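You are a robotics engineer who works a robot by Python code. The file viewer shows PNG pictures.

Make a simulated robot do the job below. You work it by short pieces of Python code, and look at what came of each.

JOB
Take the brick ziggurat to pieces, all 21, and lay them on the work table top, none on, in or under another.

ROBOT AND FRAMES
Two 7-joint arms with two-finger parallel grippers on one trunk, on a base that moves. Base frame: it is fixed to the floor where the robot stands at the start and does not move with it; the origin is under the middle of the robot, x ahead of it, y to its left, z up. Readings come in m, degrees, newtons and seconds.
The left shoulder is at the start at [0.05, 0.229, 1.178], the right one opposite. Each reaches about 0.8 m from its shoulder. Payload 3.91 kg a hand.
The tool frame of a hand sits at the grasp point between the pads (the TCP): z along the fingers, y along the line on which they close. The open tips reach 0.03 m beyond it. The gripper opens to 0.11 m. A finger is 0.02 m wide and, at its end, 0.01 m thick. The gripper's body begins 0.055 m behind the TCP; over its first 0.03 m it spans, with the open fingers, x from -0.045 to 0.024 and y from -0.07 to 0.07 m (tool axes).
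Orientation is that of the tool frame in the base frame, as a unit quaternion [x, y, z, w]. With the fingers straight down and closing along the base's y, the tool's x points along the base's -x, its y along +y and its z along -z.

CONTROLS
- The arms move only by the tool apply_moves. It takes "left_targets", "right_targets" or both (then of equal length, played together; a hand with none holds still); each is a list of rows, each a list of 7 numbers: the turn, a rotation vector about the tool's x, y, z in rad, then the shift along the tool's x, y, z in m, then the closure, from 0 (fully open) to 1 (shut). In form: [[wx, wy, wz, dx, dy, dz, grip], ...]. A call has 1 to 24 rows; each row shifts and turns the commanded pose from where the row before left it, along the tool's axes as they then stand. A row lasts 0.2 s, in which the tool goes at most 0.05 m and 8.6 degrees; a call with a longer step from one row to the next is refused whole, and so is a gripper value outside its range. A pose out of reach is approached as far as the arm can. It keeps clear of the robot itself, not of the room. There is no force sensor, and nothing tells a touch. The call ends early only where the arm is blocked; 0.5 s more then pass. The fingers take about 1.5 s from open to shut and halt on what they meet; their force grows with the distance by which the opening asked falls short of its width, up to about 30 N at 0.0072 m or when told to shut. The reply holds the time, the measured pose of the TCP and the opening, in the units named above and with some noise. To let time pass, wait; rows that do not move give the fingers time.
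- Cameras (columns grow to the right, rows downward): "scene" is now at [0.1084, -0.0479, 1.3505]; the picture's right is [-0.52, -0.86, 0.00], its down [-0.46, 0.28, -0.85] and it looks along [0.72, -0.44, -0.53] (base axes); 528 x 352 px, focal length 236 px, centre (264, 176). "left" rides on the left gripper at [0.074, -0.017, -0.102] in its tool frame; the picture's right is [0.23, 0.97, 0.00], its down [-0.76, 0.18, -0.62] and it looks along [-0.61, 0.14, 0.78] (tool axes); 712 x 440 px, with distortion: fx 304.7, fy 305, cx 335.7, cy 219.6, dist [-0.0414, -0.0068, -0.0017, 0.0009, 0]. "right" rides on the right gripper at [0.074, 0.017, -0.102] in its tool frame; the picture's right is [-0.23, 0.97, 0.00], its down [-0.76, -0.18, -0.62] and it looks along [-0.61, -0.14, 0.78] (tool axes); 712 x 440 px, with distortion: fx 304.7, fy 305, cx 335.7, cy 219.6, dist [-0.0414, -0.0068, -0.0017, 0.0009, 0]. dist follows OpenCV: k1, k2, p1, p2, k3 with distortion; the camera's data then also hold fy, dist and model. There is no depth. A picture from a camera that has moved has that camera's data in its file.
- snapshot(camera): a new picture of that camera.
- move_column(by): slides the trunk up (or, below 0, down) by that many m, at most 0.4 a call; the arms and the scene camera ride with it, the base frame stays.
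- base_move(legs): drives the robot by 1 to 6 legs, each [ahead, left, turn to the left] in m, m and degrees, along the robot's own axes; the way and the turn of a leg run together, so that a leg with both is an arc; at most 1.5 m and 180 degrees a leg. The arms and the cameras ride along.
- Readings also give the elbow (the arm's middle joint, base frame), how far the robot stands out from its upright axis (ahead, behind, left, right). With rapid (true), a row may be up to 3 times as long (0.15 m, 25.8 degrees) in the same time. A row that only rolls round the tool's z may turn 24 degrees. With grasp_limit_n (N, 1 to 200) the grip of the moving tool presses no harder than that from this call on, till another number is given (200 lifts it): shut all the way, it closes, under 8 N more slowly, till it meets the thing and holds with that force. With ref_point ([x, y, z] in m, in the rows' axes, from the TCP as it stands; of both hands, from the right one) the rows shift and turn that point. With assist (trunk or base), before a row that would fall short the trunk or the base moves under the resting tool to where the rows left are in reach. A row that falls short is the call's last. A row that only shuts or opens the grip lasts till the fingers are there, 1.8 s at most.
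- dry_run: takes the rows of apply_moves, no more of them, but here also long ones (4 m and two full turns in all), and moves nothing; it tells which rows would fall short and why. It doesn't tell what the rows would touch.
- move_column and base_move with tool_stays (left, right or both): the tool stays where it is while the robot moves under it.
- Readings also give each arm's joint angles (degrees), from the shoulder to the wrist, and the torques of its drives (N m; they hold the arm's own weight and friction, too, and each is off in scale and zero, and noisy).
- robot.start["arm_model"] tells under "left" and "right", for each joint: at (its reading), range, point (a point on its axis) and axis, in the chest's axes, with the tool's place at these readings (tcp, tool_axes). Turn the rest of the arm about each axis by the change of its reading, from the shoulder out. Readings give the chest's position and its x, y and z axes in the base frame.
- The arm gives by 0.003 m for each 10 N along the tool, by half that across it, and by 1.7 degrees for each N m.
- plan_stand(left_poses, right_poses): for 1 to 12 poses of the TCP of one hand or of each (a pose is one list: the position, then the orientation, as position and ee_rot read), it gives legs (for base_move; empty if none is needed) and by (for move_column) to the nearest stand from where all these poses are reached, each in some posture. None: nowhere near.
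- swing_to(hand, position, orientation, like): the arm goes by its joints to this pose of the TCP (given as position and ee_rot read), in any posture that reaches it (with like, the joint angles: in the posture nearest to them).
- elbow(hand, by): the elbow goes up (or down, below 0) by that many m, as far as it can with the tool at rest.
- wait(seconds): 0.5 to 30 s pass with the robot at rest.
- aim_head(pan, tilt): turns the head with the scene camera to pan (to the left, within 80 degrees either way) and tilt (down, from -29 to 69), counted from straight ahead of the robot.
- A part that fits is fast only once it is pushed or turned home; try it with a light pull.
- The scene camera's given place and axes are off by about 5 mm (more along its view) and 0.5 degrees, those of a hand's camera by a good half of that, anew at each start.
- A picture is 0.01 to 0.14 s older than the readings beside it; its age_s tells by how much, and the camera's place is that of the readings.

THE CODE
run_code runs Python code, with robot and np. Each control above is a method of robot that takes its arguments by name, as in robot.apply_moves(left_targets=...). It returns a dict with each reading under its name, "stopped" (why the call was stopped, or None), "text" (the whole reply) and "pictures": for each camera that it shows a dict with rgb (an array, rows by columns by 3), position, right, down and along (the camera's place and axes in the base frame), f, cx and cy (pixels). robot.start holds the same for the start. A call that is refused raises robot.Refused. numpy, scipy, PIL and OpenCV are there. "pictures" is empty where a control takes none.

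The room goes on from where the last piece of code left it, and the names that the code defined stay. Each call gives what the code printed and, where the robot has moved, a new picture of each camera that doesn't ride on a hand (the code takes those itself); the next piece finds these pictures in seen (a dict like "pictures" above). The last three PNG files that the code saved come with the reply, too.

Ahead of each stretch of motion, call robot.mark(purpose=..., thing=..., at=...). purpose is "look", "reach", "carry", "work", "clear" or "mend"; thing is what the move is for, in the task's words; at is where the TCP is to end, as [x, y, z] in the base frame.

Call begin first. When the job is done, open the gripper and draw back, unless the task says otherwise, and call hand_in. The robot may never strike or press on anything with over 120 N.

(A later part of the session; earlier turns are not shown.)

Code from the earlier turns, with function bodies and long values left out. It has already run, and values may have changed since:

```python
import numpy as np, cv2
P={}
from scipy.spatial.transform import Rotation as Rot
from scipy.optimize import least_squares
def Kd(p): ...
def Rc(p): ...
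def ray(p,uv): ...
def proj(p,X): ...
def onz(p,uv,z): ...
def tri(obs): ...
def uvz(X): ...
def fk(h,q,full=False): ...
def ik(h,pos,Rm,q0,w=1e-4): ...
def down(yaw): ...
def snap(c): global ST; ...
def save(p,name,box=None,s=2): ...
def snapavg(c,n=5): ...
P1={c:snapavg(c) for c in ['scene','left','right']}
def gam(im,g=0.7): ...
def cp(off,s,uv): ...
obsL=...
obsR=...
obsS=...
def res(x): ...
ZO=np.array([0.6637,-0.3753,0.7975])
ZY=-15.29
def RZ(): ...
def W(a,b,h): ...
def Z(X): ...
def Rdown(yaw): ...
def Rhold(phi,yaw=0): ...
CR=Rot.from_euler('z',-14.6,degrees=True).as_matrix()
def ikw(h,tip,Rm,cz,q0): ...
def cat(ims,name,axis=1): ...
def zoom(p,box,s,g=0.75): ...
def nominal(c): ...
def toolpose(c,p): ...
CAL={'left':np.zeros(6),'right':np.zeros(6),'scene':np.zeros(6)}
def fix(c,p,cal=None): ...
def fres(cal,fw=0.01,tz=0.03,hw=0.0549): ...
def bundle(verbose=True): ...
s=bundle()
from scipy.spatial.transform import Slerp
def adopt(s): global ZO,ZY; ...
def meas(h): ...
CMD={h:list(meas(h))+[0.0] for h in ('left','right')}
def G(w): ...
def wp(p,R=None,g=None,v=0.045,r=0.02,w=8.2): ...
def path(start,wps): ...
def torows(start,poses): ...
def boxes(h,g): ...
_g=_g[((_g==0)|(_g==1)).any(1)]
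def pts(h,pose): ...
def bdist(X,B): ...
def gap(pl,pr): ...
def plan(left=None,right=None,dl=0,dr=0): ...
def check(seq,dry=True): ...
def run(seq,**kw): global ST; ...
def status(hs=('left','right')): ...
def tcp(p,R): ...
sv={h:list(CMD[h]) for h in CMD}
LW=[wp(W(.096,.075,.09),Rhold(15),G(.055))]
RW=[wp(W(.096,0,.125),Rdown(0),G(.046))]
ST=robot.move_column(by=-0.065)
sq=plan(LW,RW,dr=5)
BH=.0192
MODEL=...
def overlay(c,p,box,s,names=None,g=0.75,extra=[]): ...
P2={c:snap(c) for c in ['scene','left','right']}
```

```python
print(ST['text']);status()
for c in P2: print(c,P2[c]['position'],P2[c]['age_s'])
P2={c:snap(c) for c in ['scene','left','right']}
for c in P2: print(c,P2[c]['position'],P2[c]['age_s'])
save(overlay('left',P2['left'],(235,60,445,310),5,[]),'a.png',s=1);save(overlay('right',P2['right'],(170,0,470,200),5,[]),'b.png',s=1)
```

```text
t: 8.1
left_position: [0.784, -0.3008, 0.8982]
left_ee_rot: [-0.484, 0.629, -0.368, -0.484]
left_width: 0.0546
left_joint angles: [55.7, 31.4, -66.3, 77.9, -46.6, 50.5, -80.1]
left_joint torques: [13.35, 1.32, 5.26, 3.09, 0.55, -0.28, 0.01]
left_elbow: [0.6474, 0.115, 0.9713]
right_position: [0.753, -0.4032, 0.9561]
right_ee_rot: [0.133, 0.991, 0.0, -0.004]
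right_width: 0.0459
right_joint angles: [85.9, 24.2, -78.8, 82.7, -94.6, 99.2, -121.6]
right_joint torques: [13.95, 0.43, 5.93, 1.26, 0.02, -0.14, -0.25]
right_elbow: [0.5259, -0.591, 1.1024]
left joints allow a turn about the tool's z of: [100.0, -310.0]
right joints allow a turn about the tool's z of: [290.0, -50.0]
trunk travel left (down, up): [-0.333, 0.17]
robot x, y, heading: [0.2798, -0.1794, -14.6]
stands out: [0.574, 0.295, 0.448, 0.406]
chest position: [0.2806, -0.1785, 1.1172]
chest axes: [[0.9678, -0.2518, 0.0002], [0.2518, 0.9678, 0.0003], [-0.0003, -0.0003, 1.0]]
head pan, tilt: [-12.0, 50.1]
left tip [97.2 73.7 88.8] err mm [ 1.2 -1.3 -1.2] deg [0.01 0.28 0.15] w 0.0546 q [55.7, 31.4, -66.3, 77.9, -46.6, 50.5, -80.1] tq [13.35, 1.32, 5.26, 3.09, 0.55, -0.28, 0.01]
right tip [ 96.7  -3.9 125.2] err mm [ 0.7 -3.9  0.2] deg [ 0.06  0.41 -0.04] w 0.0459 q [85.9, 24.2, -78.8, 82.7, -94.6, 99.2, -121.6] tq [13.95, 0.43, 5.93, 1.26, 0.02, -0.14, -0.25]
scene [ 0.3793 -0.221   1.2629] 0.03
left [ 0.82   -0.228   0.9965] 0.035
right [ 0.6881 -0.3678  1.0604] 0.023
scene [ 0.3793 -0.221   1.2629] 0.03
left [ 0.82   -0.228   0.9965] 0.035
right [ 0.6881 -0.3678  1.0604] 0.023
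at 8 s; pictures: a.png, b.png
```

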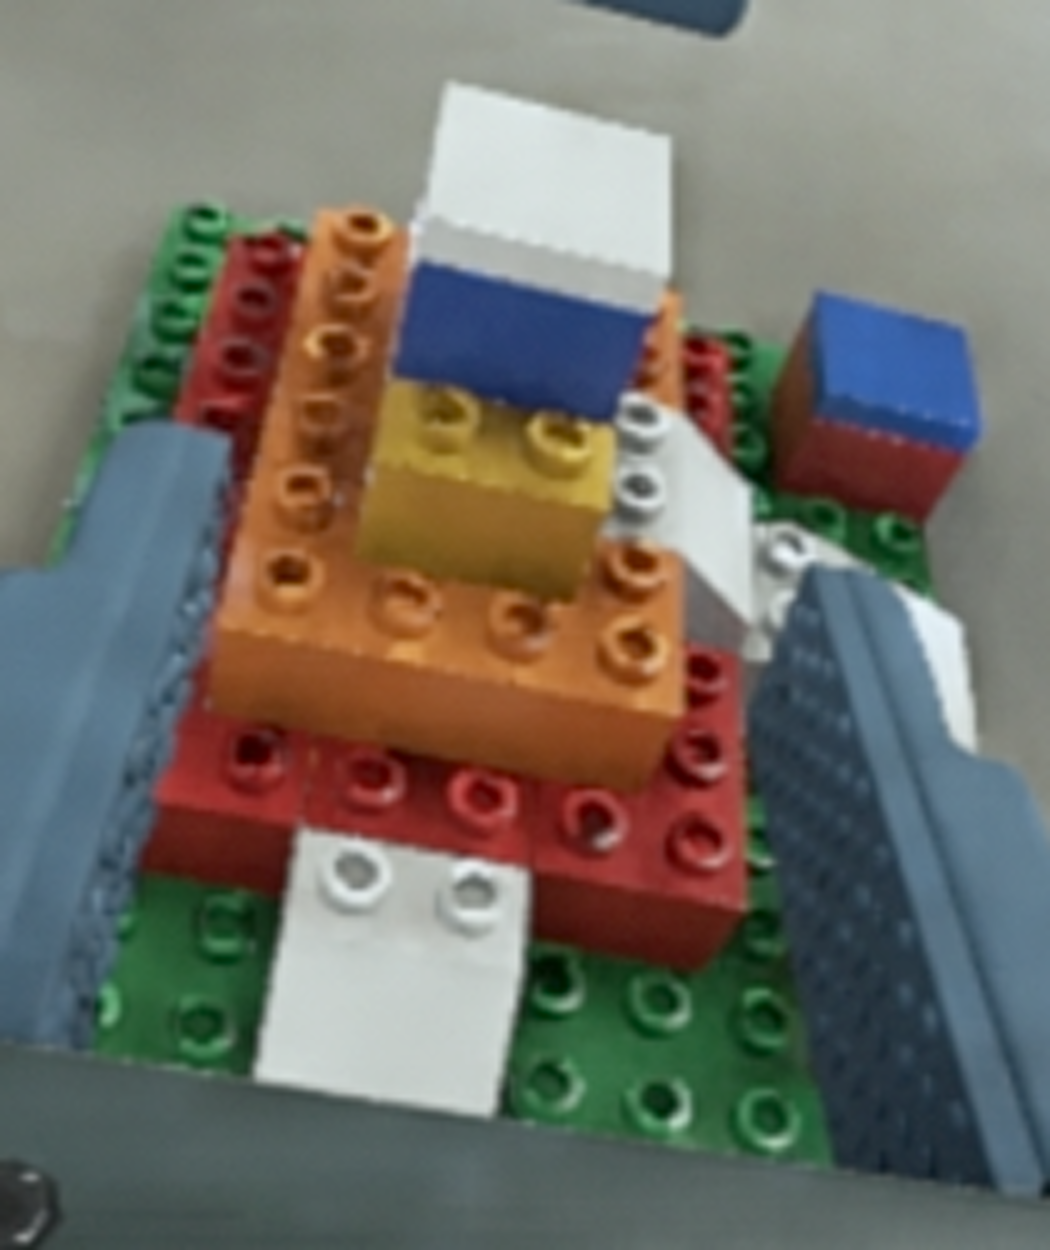

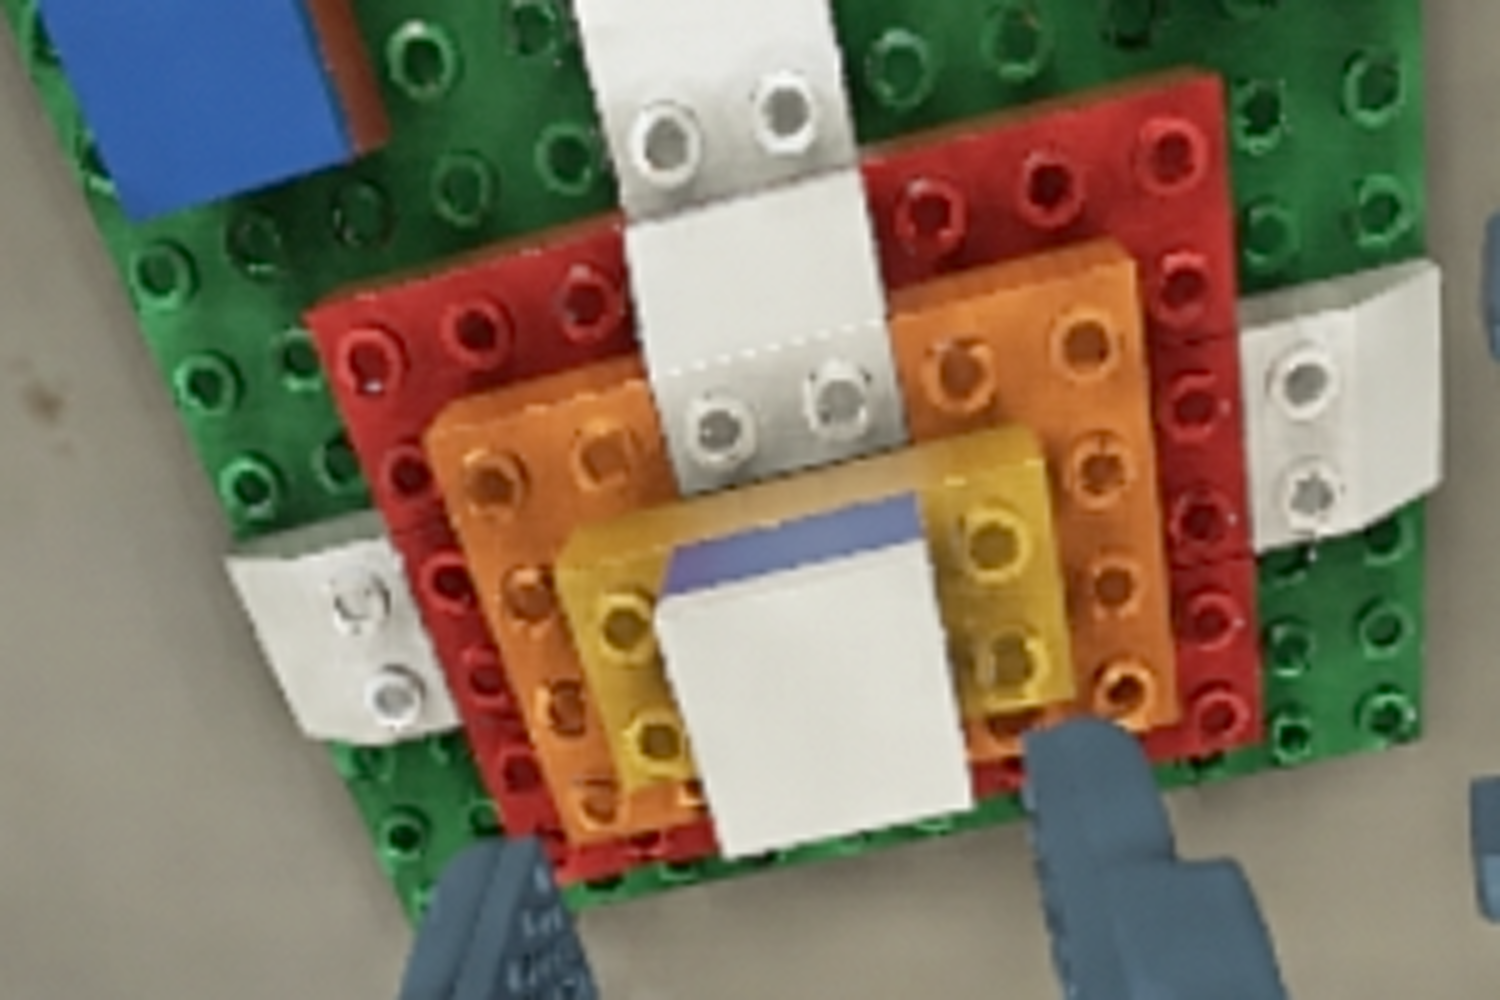

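```python
# model points: (row, col, tiers, tile, stud)
def conv(ob,off,s_): 
    H={'p':(0,0),'t':(1,1),'w':(4,1),'r':(1,0)}
    return [((m[0],m[1])+H[m[2]]+(0,),cp(off,s_,u)) for m,u in ob]
l2=[((7,-1,4,1,0),(447,82)),((5,-1,4,1,0),(672,137)),((5,1,4,1,0),(668,280)),((7,1,4,1,0),(425,215)),((7,1,4,0,0),(415,260)),((5,1,4,0,0),(658,315)),((7,1,3,0,0),(395,378)),((5,1,3,0,0),(617,423)),((7,2,3,0,0),(370,462)),((5,2,3,0,0),(607,512)),((8,3,2,0,0),(218,628)),((4,3,2,0,0),(683,714)),((8,-3,2,0,0),(318,208)),((3,4,1,0,0),(745,908)),((7,4,1,0,0),(303,827)),((5,4,1,0,0),(530,869)),((2,-5,1,1,0),(817,290)),((0,-5,1,1,0),(963,322)),((0,-3,1,1,0),(980,428)),((2,-3,1,1,0),(822,395)),
((6.5,1.5,3,0,1),(447,410)),((5.5,1.5,3,0,1),(560,435)),((7.5,2.5,2,0,1),(290,572)),((4.5,2.5,2,0,1),(634,646)),((7.5,-2.5,2,0,1),(365,224)),((7.5,3.5,1,0,1),(258,750)),((3.5,3.5,1,0,1),(698,842)),((6.5,4.5,1,0,1),(355,872)),((5.5,4.5,1,0,1),(472,893)),((2.5,5.5,0,0,1),(768,1118)),((3.5,5.5,0,0,1),(660,1100)),((4.5,5.5,0,0,1),(548,1083)),((7.5,5.5,0,0,1),(205,1027)),((9.5,-5.5,0,0,1),(203,218)),((4.5,-.5,2,0,1),(642,415)),((4.5,.5,2,0,1),(640,488))]
r2=[((7,-1,4,1,0),(725,858)),((7,1,4,1,0),(973,803)),((5,-1,4,0,0),(660,597)),((5,1,4,0,0),(922,537)),((5,2,3,0,0),(1045,455)),((7,2,3,0,0),(1075,697)),((5,-2,3,0,0),(555,567)),((4,3,2,0,0),(1135,260)),((8,3,2,0,0),(1178,720)),((4,-3,2,0,0),(425,432)),((8,-3,2,0,0),(572,843)),((3,4,1,0,0),(1222,73)),((9,4,1,0,0),(1260,740)),((3,-4,1,0,0),(303,317)),((10,6,0,0,0),(1422,738)),
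((2.5,-.5,1,0,1),(665,143)),((2.5,.5,1,0,1),(785,110)),((4.5,-.5,2,0,1),(720,430)),((4.5,.5,2,0,1),(840,398)),((5.5,4.5,1,0,1),(1305,380)),((6.5,4.5,1,0,1),(1310,493)),((5.5,-4.5,1,0,1),(360,600)),((6.5,-4.5,1,0,1),(395,697)),((5.5,1.5,3,0,1),(993,545)),((5.5,-1.5,3,0,1),(627,627)),((6.5,-1.5,3,0,1),(660,743)),((4.5,2.5,2,0,1),(1085,342)),((4.5,-2.5,2,0,1),(493,485)),((3.5,3.5,1,0,1),(1168,152)),((3.5,-3.5,1,0,1),(368,365)),((3.5,5.5,0,0,1),(1378,85)),((3.5,-5.5,0,0,1),(207,383)),((9.5,5.5,0,0,1),(1388,715)),((1.5,-2.5,0,0,1),(422,57))]
VIEWS=[('left',P1['left'],conv(obsL,(225,30),7)),('right',P1['right'],conv(obsR,(460,70),7)),('scene',P1['scene'],conv(obsS,(215,145),12)),
('left',P2['left'],[(m,cp((235,60),5,u)) for m,u in l2]),('right',P2['right'],[(m,cp((170,0),5,u)) for m,u in r2])]
def noisy(p,n):
    q=dict(p);q['position']=np.array(p['position'])+n[:3]
    q['right'],q['down'],q['along']=Rc(p)@Rot.from_rotvec(n[3:]).as_matrix().T;return q
def bundle():
    def f(x):
        cal={'left':x[4:10],'right':x[10:16],'scene':x[16:22]}
        R=Rot.from_euler('z',x[3]).as_matrix();o=[];pi,bh,tt,sh=x[25:29]
        for k,(c,p,ob) in enumerate(VIEWS):
            m=np.array([m for m,_ in ob],float)
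            X=x[:3]+np.c_[m[:,0]*pi,m[:,1]*pi,m[:,2]*bh+m[:,3]*tt+m[:,4]*sh]@R.T
            o.append(((proj(fix(c,noisy(p,x[29+6*k:35+6*k]),cal),X)-np.array([u for _,u in ob]))).ravel()/0.6)
        o.append(fres(cal,x[22],x[23],x[24])/0.7)
        o.append(x[4:16]/np.tile([.003]*3+[.005]*3,2));o.append(x[16:22]/([.005]*3+[.009]*3))
        o.append((x[22:29]-[0.01,0.03,0.0549,.016,.0192,.008,.004])/[0.001,0.0005,0.0003,.0003,.001,.004,.002])
        o.append(x[29:]/np.tile([.0007]*3+[.0015]*3,len(VIEWS)))
        return np.concatenate(o)
    s=least_squares(f,np.r_[ZO,np.radians(ZY),CAL['left'],CAL['right'],CAL['scene'],0.01,0.03,0.0549,.016,.0192,.008,.004,np.zeros(6*len(VIEWS))],x_scale=0.001)
    sd=np.sqrt(np.diag(np.linalg.inv(s.jac.T@s.jac)))
    print('pose',s.x[:3],np.degrees(s.x[3]),sd[:4]);print(s.x[4:22].reshape(3,6));print(sd[4:16].reshape(2,6));print(s.x[22:29]*1000,sd[22:29]*1000,np.sqrt(np.mean(s.fun**2)),abs(s.fun).max());print(s.x[29:].reshape(-1,6)*1000)
    return s
s=bundle()
```

```text
pose [ 0.6617 -0.3761  0.8064] -15.21442924835606 [0.0005 0.0005 0.0009 0.0017]
[[ 0.0004 -0.0032  0.0021  0.0056  0.0016  0.0021]
 [ 0.0027 -0.0009  0.0012  0.0001 -0.0031  0.0022]
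 [ 0.0003 -0.0013  0.004  -0.0035 -0.0038  0.0005]]
[[0.0003 0.0004 0.0007 0.0019 0.0018 0.0015]
 [0.0003 0.0004 0.0007 0.002  0.0018 0.0015]]
[ 9.6187 29.6981 55.4056 15.888  19.1471  6.1448  3.686 ] [0.1053 0.4437 0.2497 0.0422 0.0949 0.2257 0.2056] 0.7635762052008089 2.7453901310196236
[[-0.0042 -0.8274  0.3251 -1.0851  0.4515 -0.4417]
 [ 0.4776 -0.0131  0.0993  0.1451  0.0576 -0.8099]
 [ 0.0597 -0.0357 -0.0444 -0.1245 -0.0476 -0.0564]
 [ 0.653   0.2458  0.1548  1.2383 -0.2247  0.0147]
 [-1.1861  0.6304 -0.5348 -0.0461  0.6727  0.6921]]
at 8 s; pictures: none, as the robot has not moved
```

```python
adopt(s);PI=s.x[25];print(PI)
for k,h in ((3,'left'),(4,'right')):
    t,Rt=toolpose(h,noisy(P2[h],s.x[29+6*k:35+6*k]));p=t+0.03*Rt[:,2]
    print(h,(p-CMD[h][0])*1000,Z(p)*1000);CMD[h][0]=p
    CMD[h][1]=Rot.from_rotvec(0.7*Rot.from_matrix(Rt@CMD[h][1].T).as_rotvec()).as_matrix()@CMD[h][1]
PI=0.01592
LW=[wp(W(6*PI,.025,.0672),Rhold(15),G(.05),v=.03,r=.01),wp(W(6*PI,0,.0605),v=.013)]
RW=[wp(W(6*PI,0,.095),Rdown(0),v=.02,r=.005),wp(W(6*PI,0,.0775),v=.008)]
sq=plan(LW,RW);check(sq)
robot.mark(purpose='reach',thing='white top tile (left hand holds the blue brick)',at=tcp(W(6*PI,0,.0775),Rdown(0)))
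run(sq);status()
def overlay(c,p,box,s,names=None,g=0.75,extra=[]):
    q=fix(c,p);im=zoom(p,box,s,g).copy()
    def px(X): return tuple(np.clip(np.round(((proj(q,X)[0]-box[:2]+.5)*s-.5)*16),-1e6,1e6).astype(int).tolist())
    for n in (MODEL if names is None else names):
        a0,a1,b0,b1,h0,h1=MODEL[n] if isinstance(n,str) else n
        C=[(a0,b0),(a0,b1),(a1,b1),(a1,b0)]
        for k in range(4):
            A,B=C[k],C[(k+1)%4]
            cv2.line(im,px(W(A[0]*PI,A[1]*PI,h1)),px(W(B[0]*PI,B[1]*PI,h1)),(255,0,255),1,cv2.LINE_AA,4)
    for X in extra: cv2.circle(im,px(X),40,(0,255,255),1,cv2.LINE_AA,4)
    return im
def look(names=None,box=(180,20,500,300),s=2.5,cams=('left','right')):
    global PP
    PP={c:snap(c) for c in cams}
    cat([overlay(c,PP[c],box,s,names) for c in cams],'a.png')
look(['wt','blue','yel'])
```

```text
0.01588799568673959
left [ 1.5152 -1.23   -1.1995] [97.1684 76.0344 84.595 ]
right [-1.6094 -3.3218 -0.4252] [ 94.7923  -1.8041 120.3693]
rows 4 gap mm [26, 18, 15, 14]
left lowest over plate top mm [53, 45, 42, 39]
right lowest over plate top mm [103, 91, 84, 77]
every row is in reach
left tip [92.6  1.1 61.5] err mm [-2.9  1.1  1. ] deg [-0.   -0.16 -0.04] w 0.0495 q [55.2, 20.8, -69.1, 72.4, -50.4, 44.8, -80.1] tq [13.61, 0.03, 5.15, 3.39, 0.53, -0.25, 0.04]
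right tip [96.8  1.4 77.1] err mm [ 1.2  1.4 -0.4] deg [-0.08 -0.09  0.1 ] w 0.0459 q [82.1, 24.0, -81.0, 82.8, -98.0, 94.7, -121.5] tq [14.51, -0.46, 5.81, 1.47, 0.04, -0.1, -0.23]
at 9 s; pictures: scene, a.png
```

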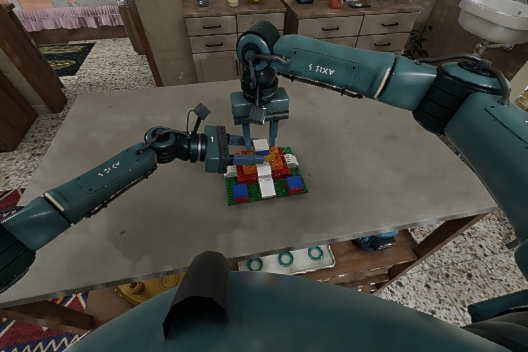

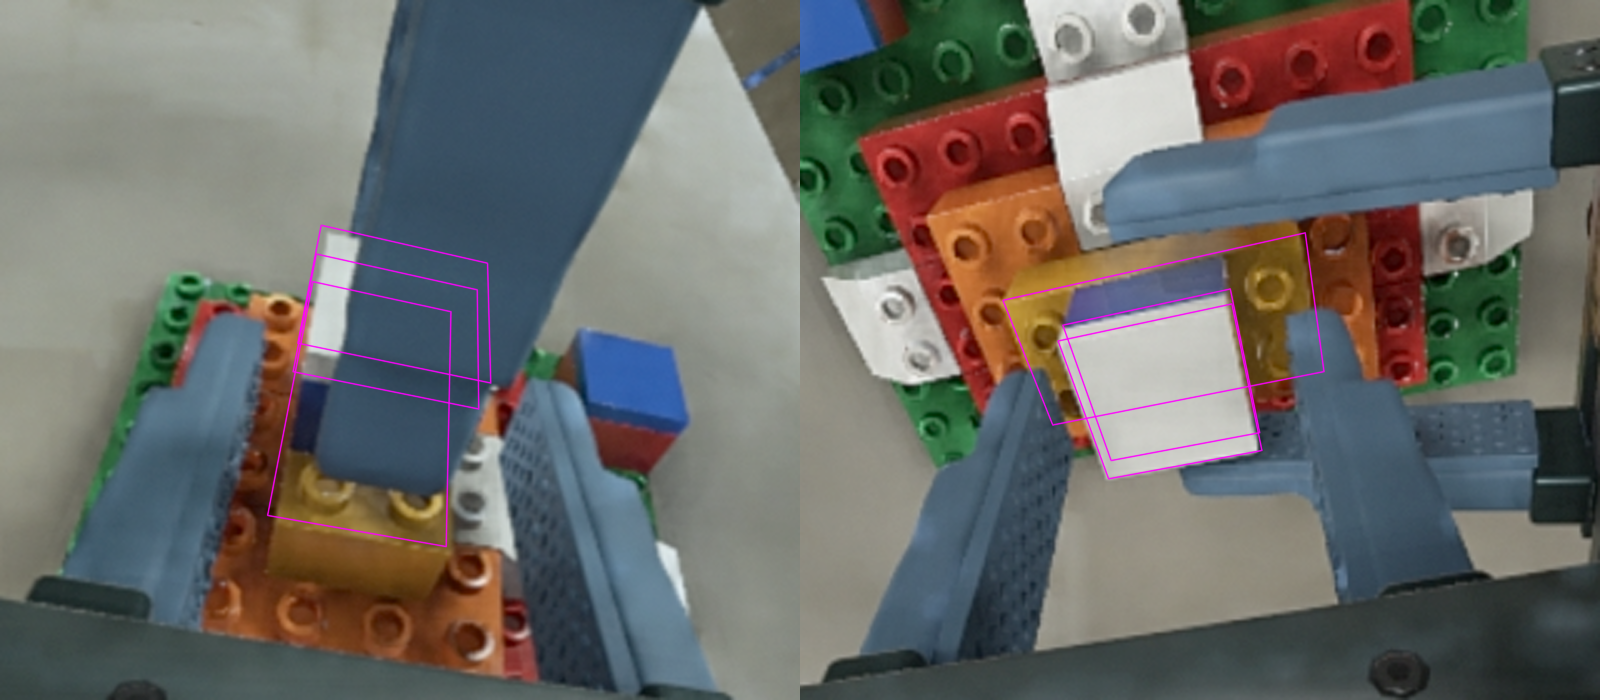

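```python
# solids: name -> (row0,row1,col0,col1,h0,h1,stud cells)
def cells(a0,a1,b0,b1): return [(a+.5,b+.5) for a in range(a0,a1) for b in range(b0,b1)]
SOL={}
def addsol(n,a0,a1,b0,b1,h0,h1,st=None): SOL[n]=(a0,a1,b0,b1,h0,h1,cells(a0,a1,b0,b1) if st is None else st);MODEL[n]=(a0,a1,b0,b1,h0,h1)
addsol('plate',0,10,-6,6,-.0064,0);addsol('red',3,9,-4,4,0,BH);addsol('oL',4,8,1,3,BH,2*BH);addsol('oR',4,8,-3,-1,BH,2*BH);addsol('oB',6,8,-1,1,BH,2*BH)
addsol('yel',5,7,-2,2,2*BH,3*BH);addsol('blue',5,7,-1,1,3*BH,4*BH);addsol('wt',5,7,-1,1,4*BH,4*BH+.0064,[])
for n,b in (('L',3),('R',-5)): addsol('p'+n,0,2,b,b+2,0,BH);addsol('t'+n,0,2,b,b+2,BH,BH+.0064,[])
addsol('sF',0,3,-1,1,0,BH,cells(2,3,-1,1));addsol('sU',3,5,-1,1,BH,2*BH,cells(4,5,-1,1));addsol('sL',5,7,4,6,0,BH,cells(5,7,4,5));addsol('sR',5,7,-6,-4,0,BH,cells(5,7,-5,-4))
SH=.0037
def zboxes(skip=()): return np.array([((v[0]*PI,v[2]*PI,v[4]),(v[1]*PI,v[3]*PI,v[5])) for n,v in SOL.items() if n not in skip])
def studs(c,p):
    q=fix(c,p);X=np.array([(a*PI,b*PI,v[5]+SH) for v in SOL.values() for a,b in v[6]])
    o=Z(q['position']);B=zboxes();ok=[]
    for x in X:
        d=o-x;d/=np.linalg.norm(d);L=x+np.outer(np.arange(0,.12,.002),d)
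        good=bdist(L,B).min()>.002
        if good:
            Lw=ZO+(x+np.outer(np.linspace(0,.75,50),o-x))@RZ().T
            for h in CMD:
                if bdist((Lw-CMD[h][0])@CMD[h][1]+[0,0,.03],boxes(h,CMD[h][2])).min()<.004: good=False
        ok.append(good)
    return X[ok]
_s=.0003;_t=np.arange(-16,17)*_s;_r=np.hypot(*np.meshgrid(_t,_t))
TM=(_r<.0047).astype(np.float32);TP=cv2.GaussianBlur((_r>.0029).astype(np.float32),(0,0),1.3)
def detect(c,p,rng=13):
    q=fix(c,p);im=np.log(p['rgb'].astype(np.float32).max(2)*.6+p['rgb'].astype(np.float32).mean(2)*.4+15);ob=[]
    t=np.arange(-16-rng,17+rng)*_s;A,B=np.meshgrid(t,t);R=RZ()
    for x in studs(c,p):
        Xw=ZO+(x+np.c_[A.ravel(),B.ravel(),0*A.ravel()])@R.T
        if (Xw[0]-q['position'])@q['along']<.05: continue
        uv=proj(q,Xw).astype(np.float32)
        if uv.min()<1 or uv[:,0].max()>710 or uv[:,1].max()>438: continue
        pa=cv2.remap(im,uv[:,0].reshape(A.shape),uv[:,1].reshape(A.shape),cv2.INTER_CUBIC)
        m=np.nan_to_num(cv2.matchTemplate(pa,TP,cv2.TM_CCOEFF_NORMED,mask=TM));j,i=np.unravel_index(m.argmax(),m.shape)
        if m.max()>.5 and 0<i<2*rng and 0<j<2*rng: ob.append((x,proj(q,ZO+R@(x+[(i-rng)*_s,(j-rng)*_s,0]))[0],m.max()))
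    return ob
def vis(h,p=None,rng=13,verbose=True,sp=.003):
    # tip pose of the hand relative to the model, from the studs seen by its camera
    p=p or snap(h);ob=detect(h,p,rng)
    if len(ob)<4: print(h,'few studs',len(ob));return None
    X=ZO+np.array([o[0] for o in ob])@RZ().T;uv=np.array([o[1] for o in ob])
    def f(n): return np.r_[(proj(fix(h,noisy(p,n)),X)-uv).ravel()/.6,n/[sp,sp,sp,.002,.002,.01]]
    s=least_squares(f,np.zeros(6),x_scale=.001,loss='soft_l1');s=least_squares(f,s.x,x_scale=.001,loss='cauchy',f_scale=2)
    t,Rt=toolpose(h,noisy(p,s.x));tip=t+.03*Rt[:,2]
    if verbose: print(h,'studs',len(ob),'med res px',round(float(np.median(np.linalg.norm(s.fun[:-6].reshape(-1,2),axis=1))*.6),2),'tip',(Z(tip)*1000).round(1),'-cmd',(RZ().T@(tip-CMD[h][0])*1000).round(1),'deg',np.degrees(RZ().T@Rot.from_matrix(Rt@CMD[h][1].T).as_rotvec()).round(2),'-reading',(RZ().T@s.x[:3]*1000).round(1))
    return tip,Rt,noisy(p,s.x),ob
for h in ('left','right'): vis(h,P2[h])
VV={h:vis(h) for h in ('left','right')}
cat([overlay(h,VV[h][2],(220,20,500,260),3,['wt','blue'],extra=[W(*o[0]) for o in VV[h][3]]) for h in VV],'a.png')
```

```text
left few studs 0
right studs 27 med res px 0.24 tip [ 94.9  -1.7 119.3] -cmd [-0.7 -1.7 41.8] deg [0.09 0.4  0.09] -reading [-1.4  0.2 -1.6]
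left studs 5 med res px 0.39 tip [93.9  0.  61. ] -cmd [-1.6  0.   0.5] deg [ 0.01 -0.16 -0.06] -reading [ 1.4 -1.1 -0.4]
right studs 29 med res px 0.29 tip [96.5  2.3 76.1] -cmd [ 1.   2.3 -1.4] deg [-0.02 -0.04  0.04] -reading [-0.1  0.8 -0.9]
at 9 s; pictures: a.png
```

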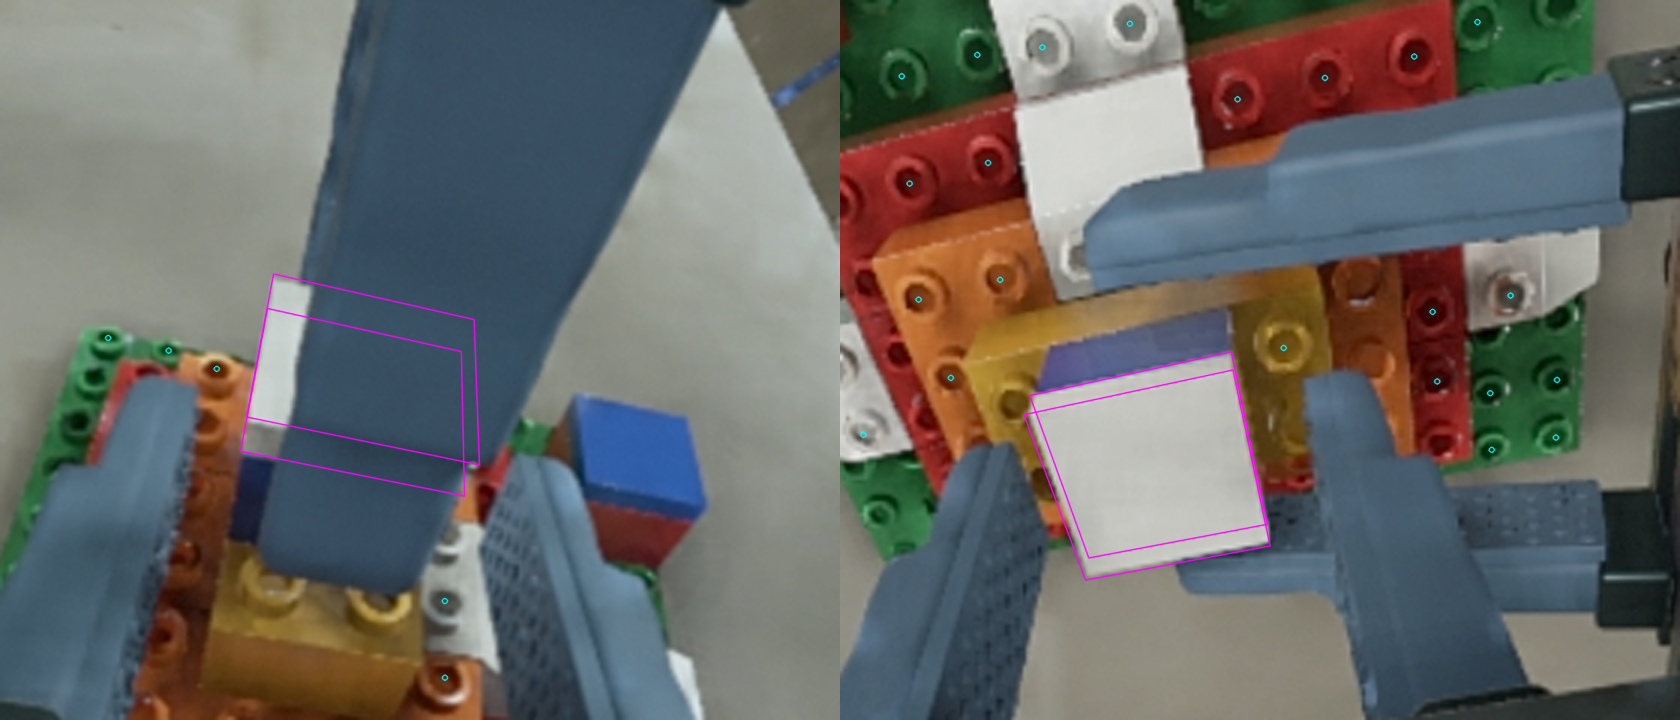

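```python
def shiftcmd(h,d): CMD[h][0]=CMD[h][0]+RZ()@(np.array(d)/1000.)
shiftcmd('right',(0.8,1.9,-0.9));shiftcmd('left',(-1.9,0.3,0.6))
def wrench(h,a,b):
    q=np.array(b[h+'_joint angles']);p,R=fk(h,q);p=p+.03*R[:,2];J=[]
    for i in range(7):
        d=np.zeros(7);d[i]=.01;p2,R2=fk(h,q+d);p2=p2+.03*R2[:,2]
        J.append(np.r_[p2-p,Rot.from_matrix(R2@R.T).as_rotvec()]/np.radians(.01))
    dt=np.array(b[h+'_joint torques'])-np.array(a[h+'_joint torques']);wt=1/np.array([.5,.5,.3,.3,.08,.08,.05])
    w=np.linalg.lstsq(np.array(J)*wt[:,None],dt*wt,rcond=None)[0];M=RZ().T@CR
    return (M@w[:3]).round(1),(M@w[3:]).round(2)
run(plan([wp(W(6*PI,0,.0605),g=G(.036))],[wp(W(6*PI,0,.0777),g=G(.038))]))
S0=ST
run(plan([wp(CMD['left'][0],g=1.0)],[wp(CMD['right'][0],g=1.0)]));status()
print(wrench('left',S0,ST),wrench('right',S0,ST));S1=ST
vis('right');look(['wt'])
```

```text
left tip [95.2 -0.7 61.9] err mm [-0.3 -0.7  1.4] deg [-0.05 -0.29  0.02] w 0.031 q [55.2, 20.6, -69.0, 71.9, -50.3, 45.1, -80.4] tq [12.94, -0.34, 5.39, 3.48, 0.58, -0.43, 0.13]
right tip [96.1 -0.  78.6] err mm [ 0.5 -0.   0.9] deg [-0.01 -0.19 -0.08] w 0.031 q [82.3, 24.2, -81.0, 83.1, -97.9, 94.9, -121.4] tq [13.75, -2.05, 6.15, 2.31, 0.5, -0.33, -0.22]
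(array([-1.7, -0.3,  0.9]), array([ 0.19, -0.03,  0.61])) (array([-2.4,  3.8, -0.2]), array([-0.39, -0.3 , -0.03]))
right studs 30 med res px 0.43 tip [96.1  0.1 78.3] -cmd [0.6 0.1 0.6] deg [ 0.04 -0.18 -0.02] -reading [ 0.  -0.  -0.3]
at 11 s; pictures: scene, a.png
```

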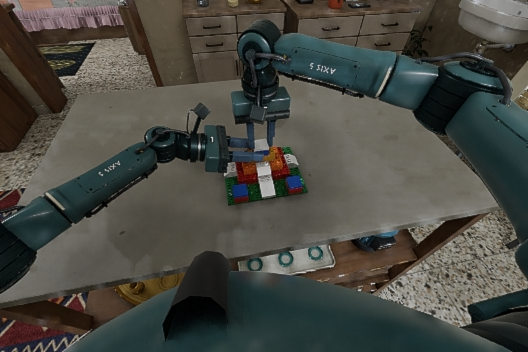

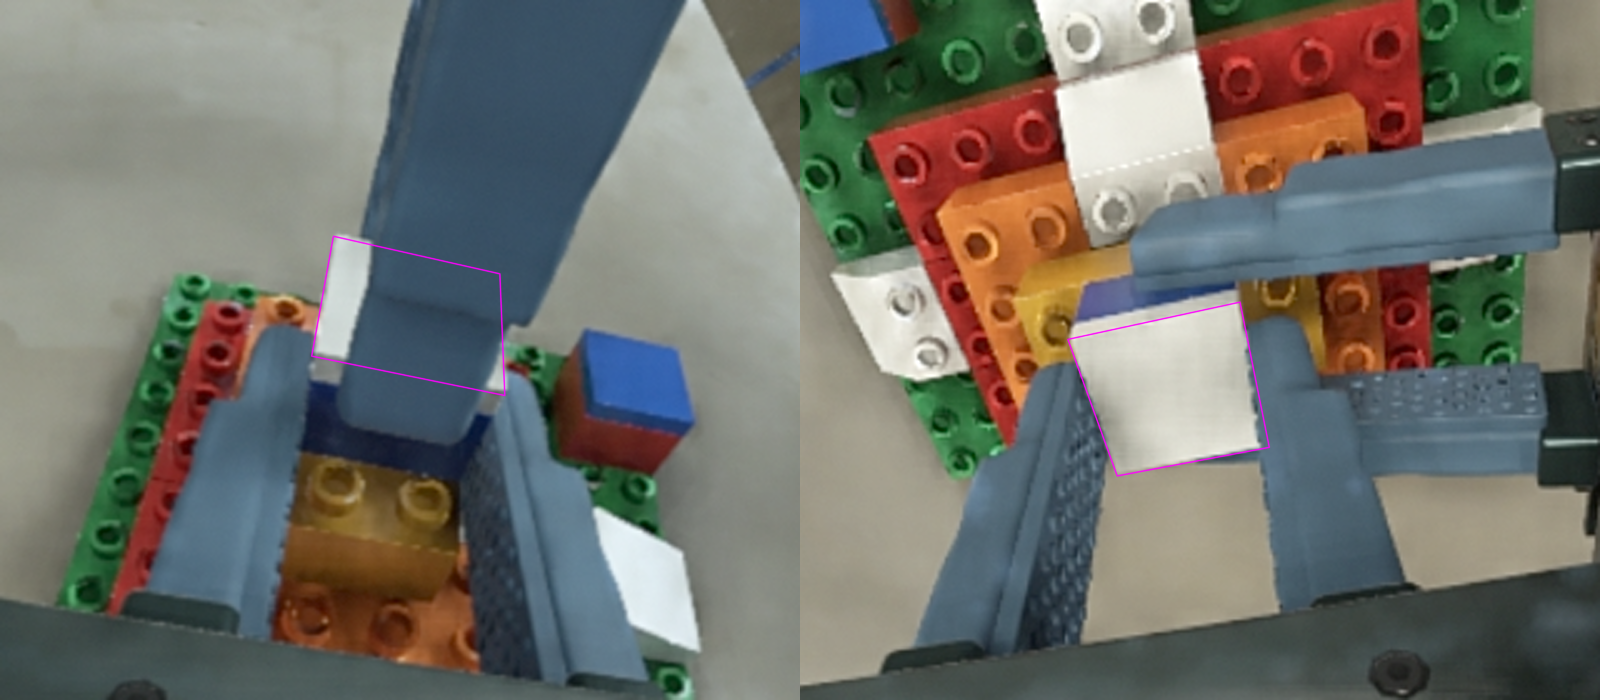

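```python
robot.mark(purpose='work',thing='white top tile',at=tcp(W(6*PI,0,.09),Rdown(0)))
for k in range(3):
    run(plan(right=[wp(CMD['right'][0]+[0,0,.003],v=.003)]))
    F=wrench('right',S1,ST);print(k,'R',F,'L',wrench('left',S1,ST),'hR',round(Z(meas('right')[0])[2]*1000,1),'hL',round(Z(meas('left')[0])[2]*1000,1),ST['right_width'])
    if abs(F[0][2])>25: break
vis('right');look(['wt'])
```

```text
0 R (array([-1.5, -2.5,  4.4]), array([ 0.37, -0.05,  0.05])) L (array([ 6.5, -1.5, -3.7]), array([-0.66,  0.2 , -1.31])) hR 79.6 hL 61.1 0.031
1 R (array([-0.6, -0.7,  7.3]), array([0.08, 0.32, 0.03])) L (array([ 4. , -1. , -5.1]), array([-0.39,  0.04, -0.51])) hR 81.5 hL 63.2 0.031
2 R (array([-1.8, -2. , 10.3]), array([0.36, 0.32, 0.04])) L (array([ 4.5, -0.9, -7.9]), array([-0.55, -0.02, -0.63])) hR 83.4 hL 65.2 0.031
right studs 29 med res px 0.27 tip [96.   0.4 78.4] -cmd [ 0.5  0.4 -8.3] deg [ 0.2  -0.11  0.14] -reading [ 0.1 -2.  -4.6]
at 13 s; pictures: scene, a.png
```

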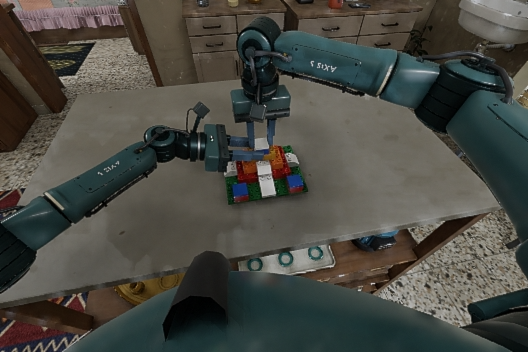

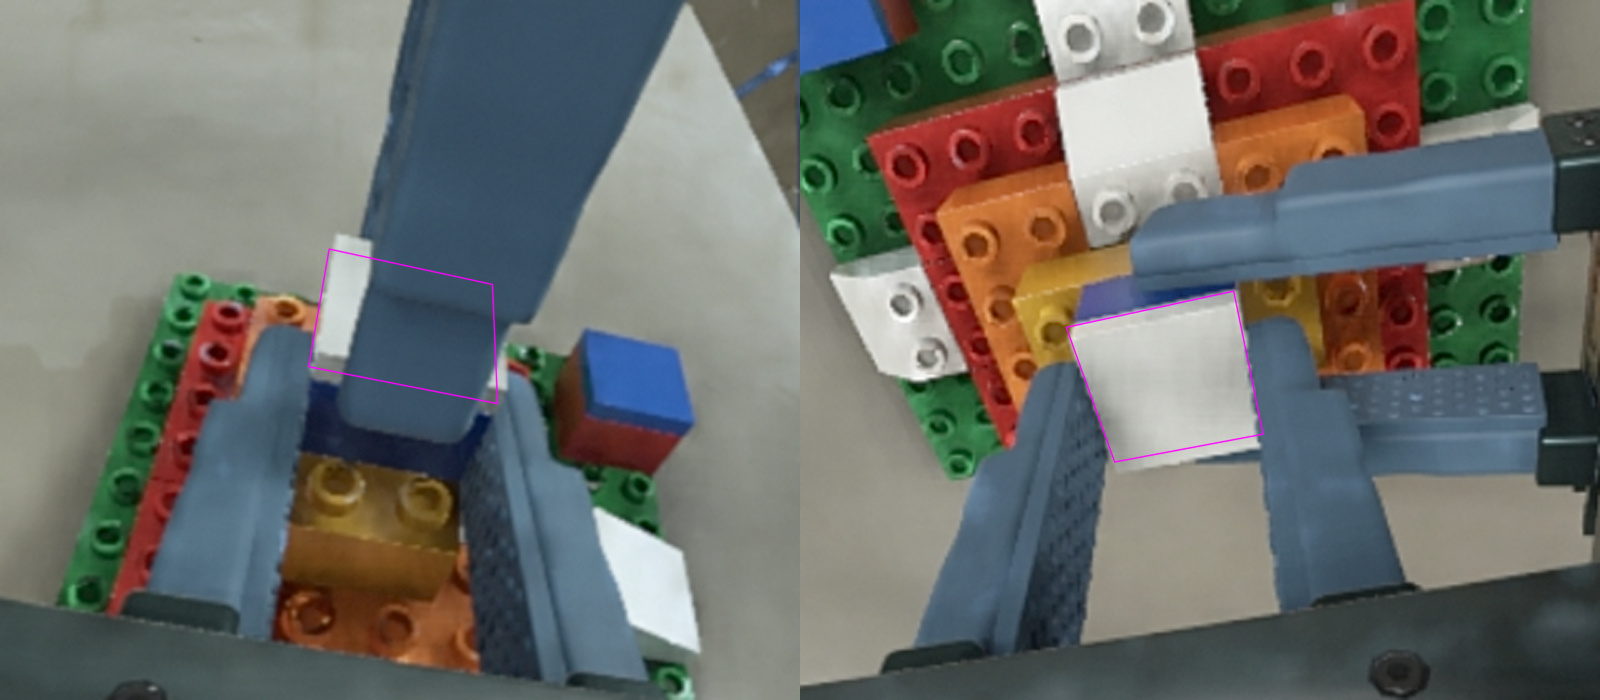

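```python
def tilt(pose,axis,deg,pivot):
    Q=Rot.from_rotvec(RZ()@np.array(axis,float)*np.radians(deg)).as_matrix()
    return [pivot+Q@(pose[0]-pivot),Q@pose[1],pose[2]]
piv=CMD['right'][0]+RZ()@[0,-.016,-.001]
for k in range(3):
    q=tilt(CMD['right'],(1,0,0),3,piv)
    run(plan([wp(CMD['left'][0]-[0,0,.001])],[wp(q[0],q[1])]))
    F=wrench('right',S1,ST);print(k,'R',F,'L',wrench('left',S1,ST),'hR',round(Z(meas('right')[0])[2]*1000,1),'hL',round(Z(meas('left')[0])[2]*1000,1),ST['right_width'])
    if F[0][2]<5: break
status();vis('right');look(['wt'])
```

```text
0 R (array([-0.6, -5.4, -0.9]), array([ 0.83, -0.45, -0.01])) L (array([ 0.3,  1.4, -2.8]), array([ 0.08, -0.13,  0.12])) hR 89.6 hL 61.4 0.031
left tip [94.6 -0.5 61.4] err mm [-0.9 -0.5  1.9] deg [-0.22 -0.16 -0.  ] w 0.031 q [55.2, 20.3, -68.9, 71.6, -50.2, 45.2, -80.5] tq [12.61, 1.4, 3.96, 2.28, 0.0, -0.53, 0.03]
right tip [94.5  0.4 89.6] err mm [-1.   0.5  2. ] deg [-0.39 -0.39 -0.07] w 0.031 q [82.2, 26.0, -79.3, 84.8, -96.5, 94.0, -121.5] tq [13.85, 0.44, 5.85, 1.53, 0.04, -0.19, -0.23]
right studs 37 med res px 0.33 tip [94.   1.5 88. ] -cmd [-1.5  1.6  0.5] deg [-0.31 -0.27 -0.  ] -reading [-0.2  0.8 -1.4]
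at 14 s; pictures: scene, a.png
```

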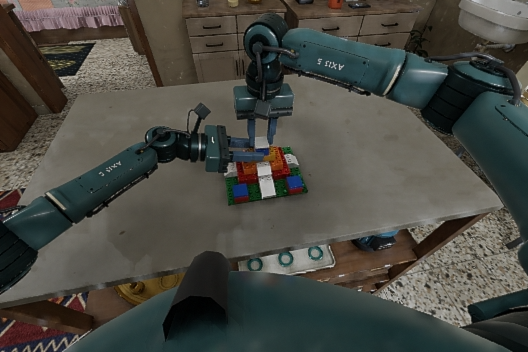

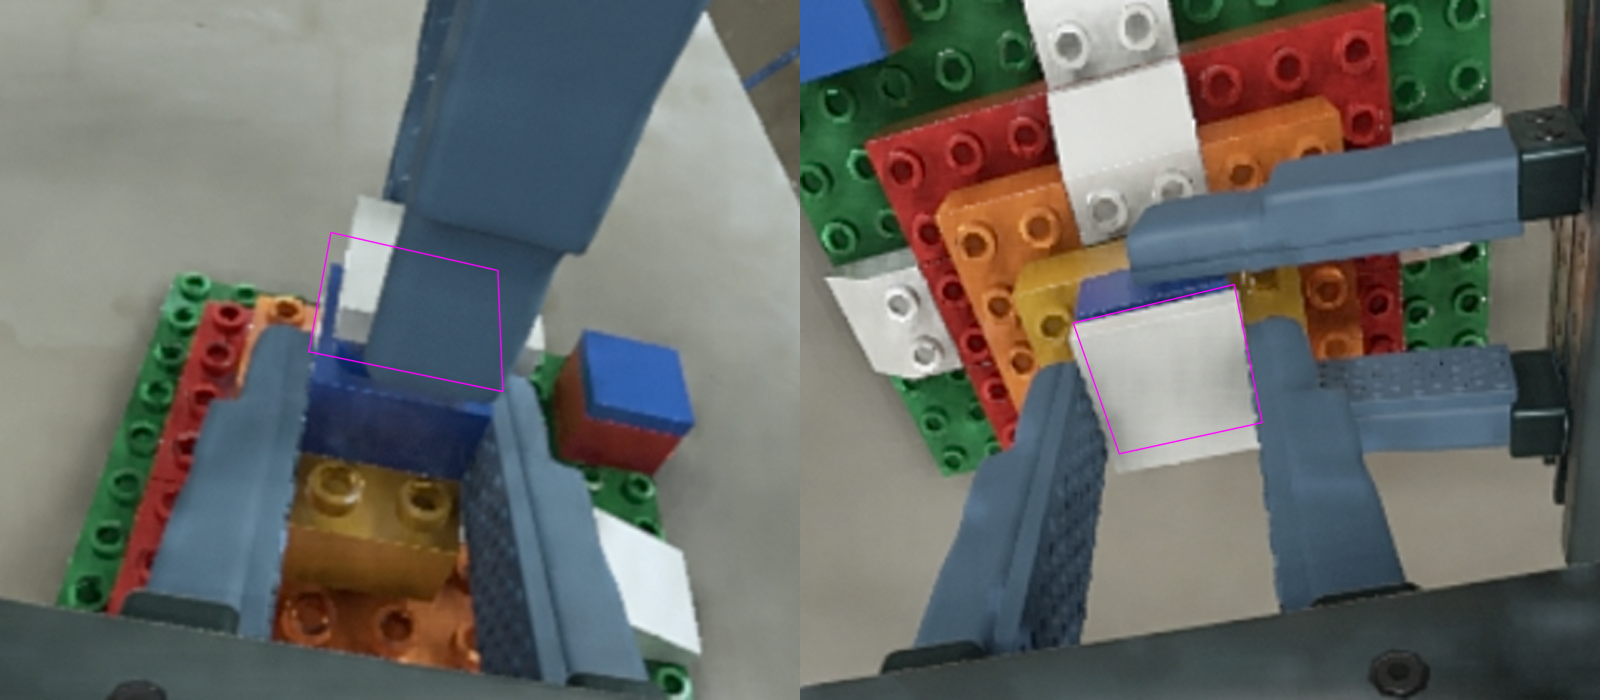

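```python
def blob(p,uv,r=5):
    im=cv2.GaussianBlur(p['rgb'].astype(np.float32)[...,2],(0,0),1.0);u,v=int(uv[0]),int(uv[1]);pa=im[v-r:v+r+1,u-r:u+r+1];w=np.maximum(np.median(pa)-pa-1,0)**2
    y,x=np.mgrid[v-r:v+r+1,u-r:u+r+1];return np.array([(w*x).sum(),(w*y).sum()])/w.sum()
nz=s.x[29:].reshape(-1,6)
vs=[fix('left',noisy(P1['left'],nz[0])),fix('right',noisy(P1['right'],nz[1])),fix('right',noisy(P2['right'],nz[4]))]
X,e=tri([(v,blob(v,u)) for v,u in zip(vs,[(109,149),(357,234),(114,240)])]);print(Z(X),e)
X,e=tri([(v,blob(v,u)) for v,u in zip([vs[0],vs[2],fix('left',noisy(P['left'],nz[0]*0))],[(221,80),(178,79),(47,175)])]);print(Z(X),e)
X,e=tri([(v,blob(v,u)) for v,u in zip([vs[0],fix('left',P['left'])],[(552,107),(306,241)])]);print(Z(X),e)
save(gam(P['left']['rgb']),'a.png',(50,145,140,200),14)
TH=-.0064
def Wm(a,b,h): return W(a/1000,b/1000,h/1000)
cl=CMD['left']
LW=[wp(cl[0]+[0,0,.001],g=G(.05)),wp(cl[0]+[0,0,.002],g=G(.05)),wp(Wm(96,50,68),Rhold(18),r=.015,v=.03),wp(Wm(55,84,45),Rhold(24),g=1.0,v=.025,r=.015),wp(Wm(48,75,20),Rhold(25),v=.015,r=.005)]
RW=[wp(Wm(96,-2,105),v=.02,r=.012),wp(Wm(140,-215,50),Rdown(-10),r=.03),wp(Wm(145,-220,8),v=.03,r=.005),wp(Wm(145,-220,-4.5),v=.007)]
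sq=plan(LW,RW);check(sq)
def clear(seq,skip=()):
    B=zboxes(skip).copy();B[:,1,2]+=SH
    for h in seq: print(h,'to bricks mm',[int(1000*bdist((pts(h,q)-ZO)@RZ(),B).min()) for q in seq[h]])
del SOL['wt'];clear(sq)
```

```text
[ 0.1919 -0.2865 -0.0061] [array([-0. , -0.1]), array([0., 0.]), array([0.1, 0.1])]
[ 0.0543 -0.1193 -0.0098] [array([ 0.4, -0.3]), array([2.1, 0.4]), array([-1.4, -0.3])]
[-0.022   0.3249 -0.0097] [array([0.2, 0.3]), array([-0.1, -0.2])]
rows 9 gap mm [41, 95, 143, 186, 224, 250, 247, 245, 243]
left lowest over plate top mm [46, 49, 44, 36, 23, 10, 10, 10, 10]
right lowest over plate top mm [101, 91, 80, 69, 59, 41, 13, 2, -4]
every row is in reach
left to bricks mm [8, 15, 23, 17, 9, 6, 6, 6, 6]
right to bricks mm [21, 29, 53, 56, 81, 109, 97, 90, 85]
at 14 s; pictures: scene, a.png
```

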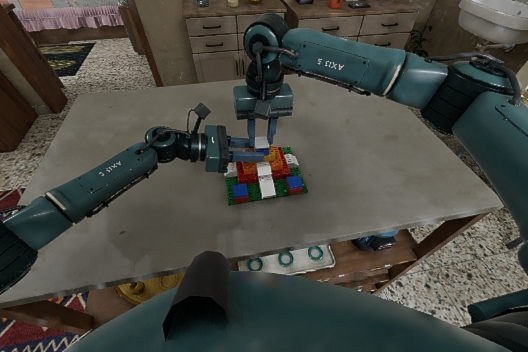

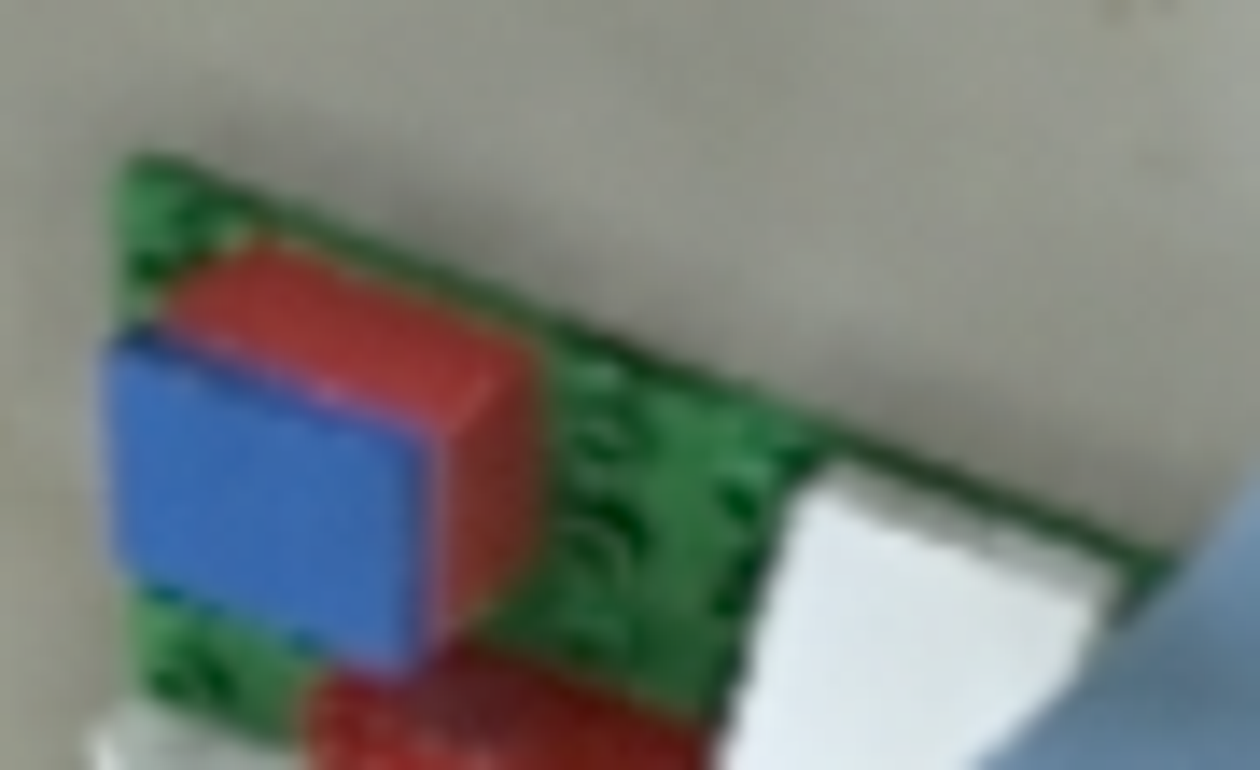

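```python
def chain(h,*parts):
    # parts: lists of waypoints, or (n, closure) for rows at rest
    cur=list(CMD[h]);out=[]
    for q in parts:
        out+= [[cur[0],cur[1],cur[2] if q[1] is None else q[1]]]*q[0] if isinstance(q,tuple) else (path(cur,q) if isinstance(q[0],dict) else list(q))
        cur=list(out[-1])
    return out
LS=chain('left',(3,G(.05)),LW[2:])
sq=plan(LS,RW);clear(sq)
robot.mark(purpose='carry',thing='white top tile',at=tcp(Wm(145,-220,-4.5),Rdown(-10)))
run(sq);status();print(wrench('right',S0,ST))
VL=vis('left')
PP={c:snap(c) for c in ('left','right')}
cat([overlay('left',VL[2] if VL else PP['left'],(150,0,550,300),2,['red','pL','sL','plate']),overlay('right',PP['right'],(150,0,550,300),2,[(145/15.92-1,145/15.92+1,-220/15.92-1,-220/15.92+1,0,0)])],'a.png')
```

```text
left to bricks mm [7, 7, 7, 8, 15, 23, 17, 9, 6]
right to bricks mm [21, 29, 53, 56, 81, 109, 97, 90, 85]
left tip [44.9 75.  20.1] err mm [-3.1  0.   0.1] deg [ 0.   -0.2  -0.06] w 0.0 q [54.0, 35.8, -74.6, 88.3, -58.0, 42.1, -72.7] tq [12.08, 2.08, 5.37, 3.22, 0.42, -0.36, 0.03]
right tip [ 143.8 -220.2   -4. ] err mm [-1.2 -0.2  0.5] deg [-0.15 -0.17  0.16] w 0.031 q [74.2, 42.8, -80.9, 68.5, -100.3, 84.1, -144.2] tq [12.6, 1.17, 4.86, 0.87, -0.07, -0.1, -0.26]
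(array([-3.4, -1.6, -3.2]), array([ 0.23, -0.84,  0.01]))
left studs 34 med res px 0.3 tip [46.1 74.  19.2] -cmd [-1.9 -1.  -0.8] deg [ 0.06 -0.23  0.1 ] -reading [ 0.9 -1.1 -0.9]
at 16 s; pictures: scene, a.png
```

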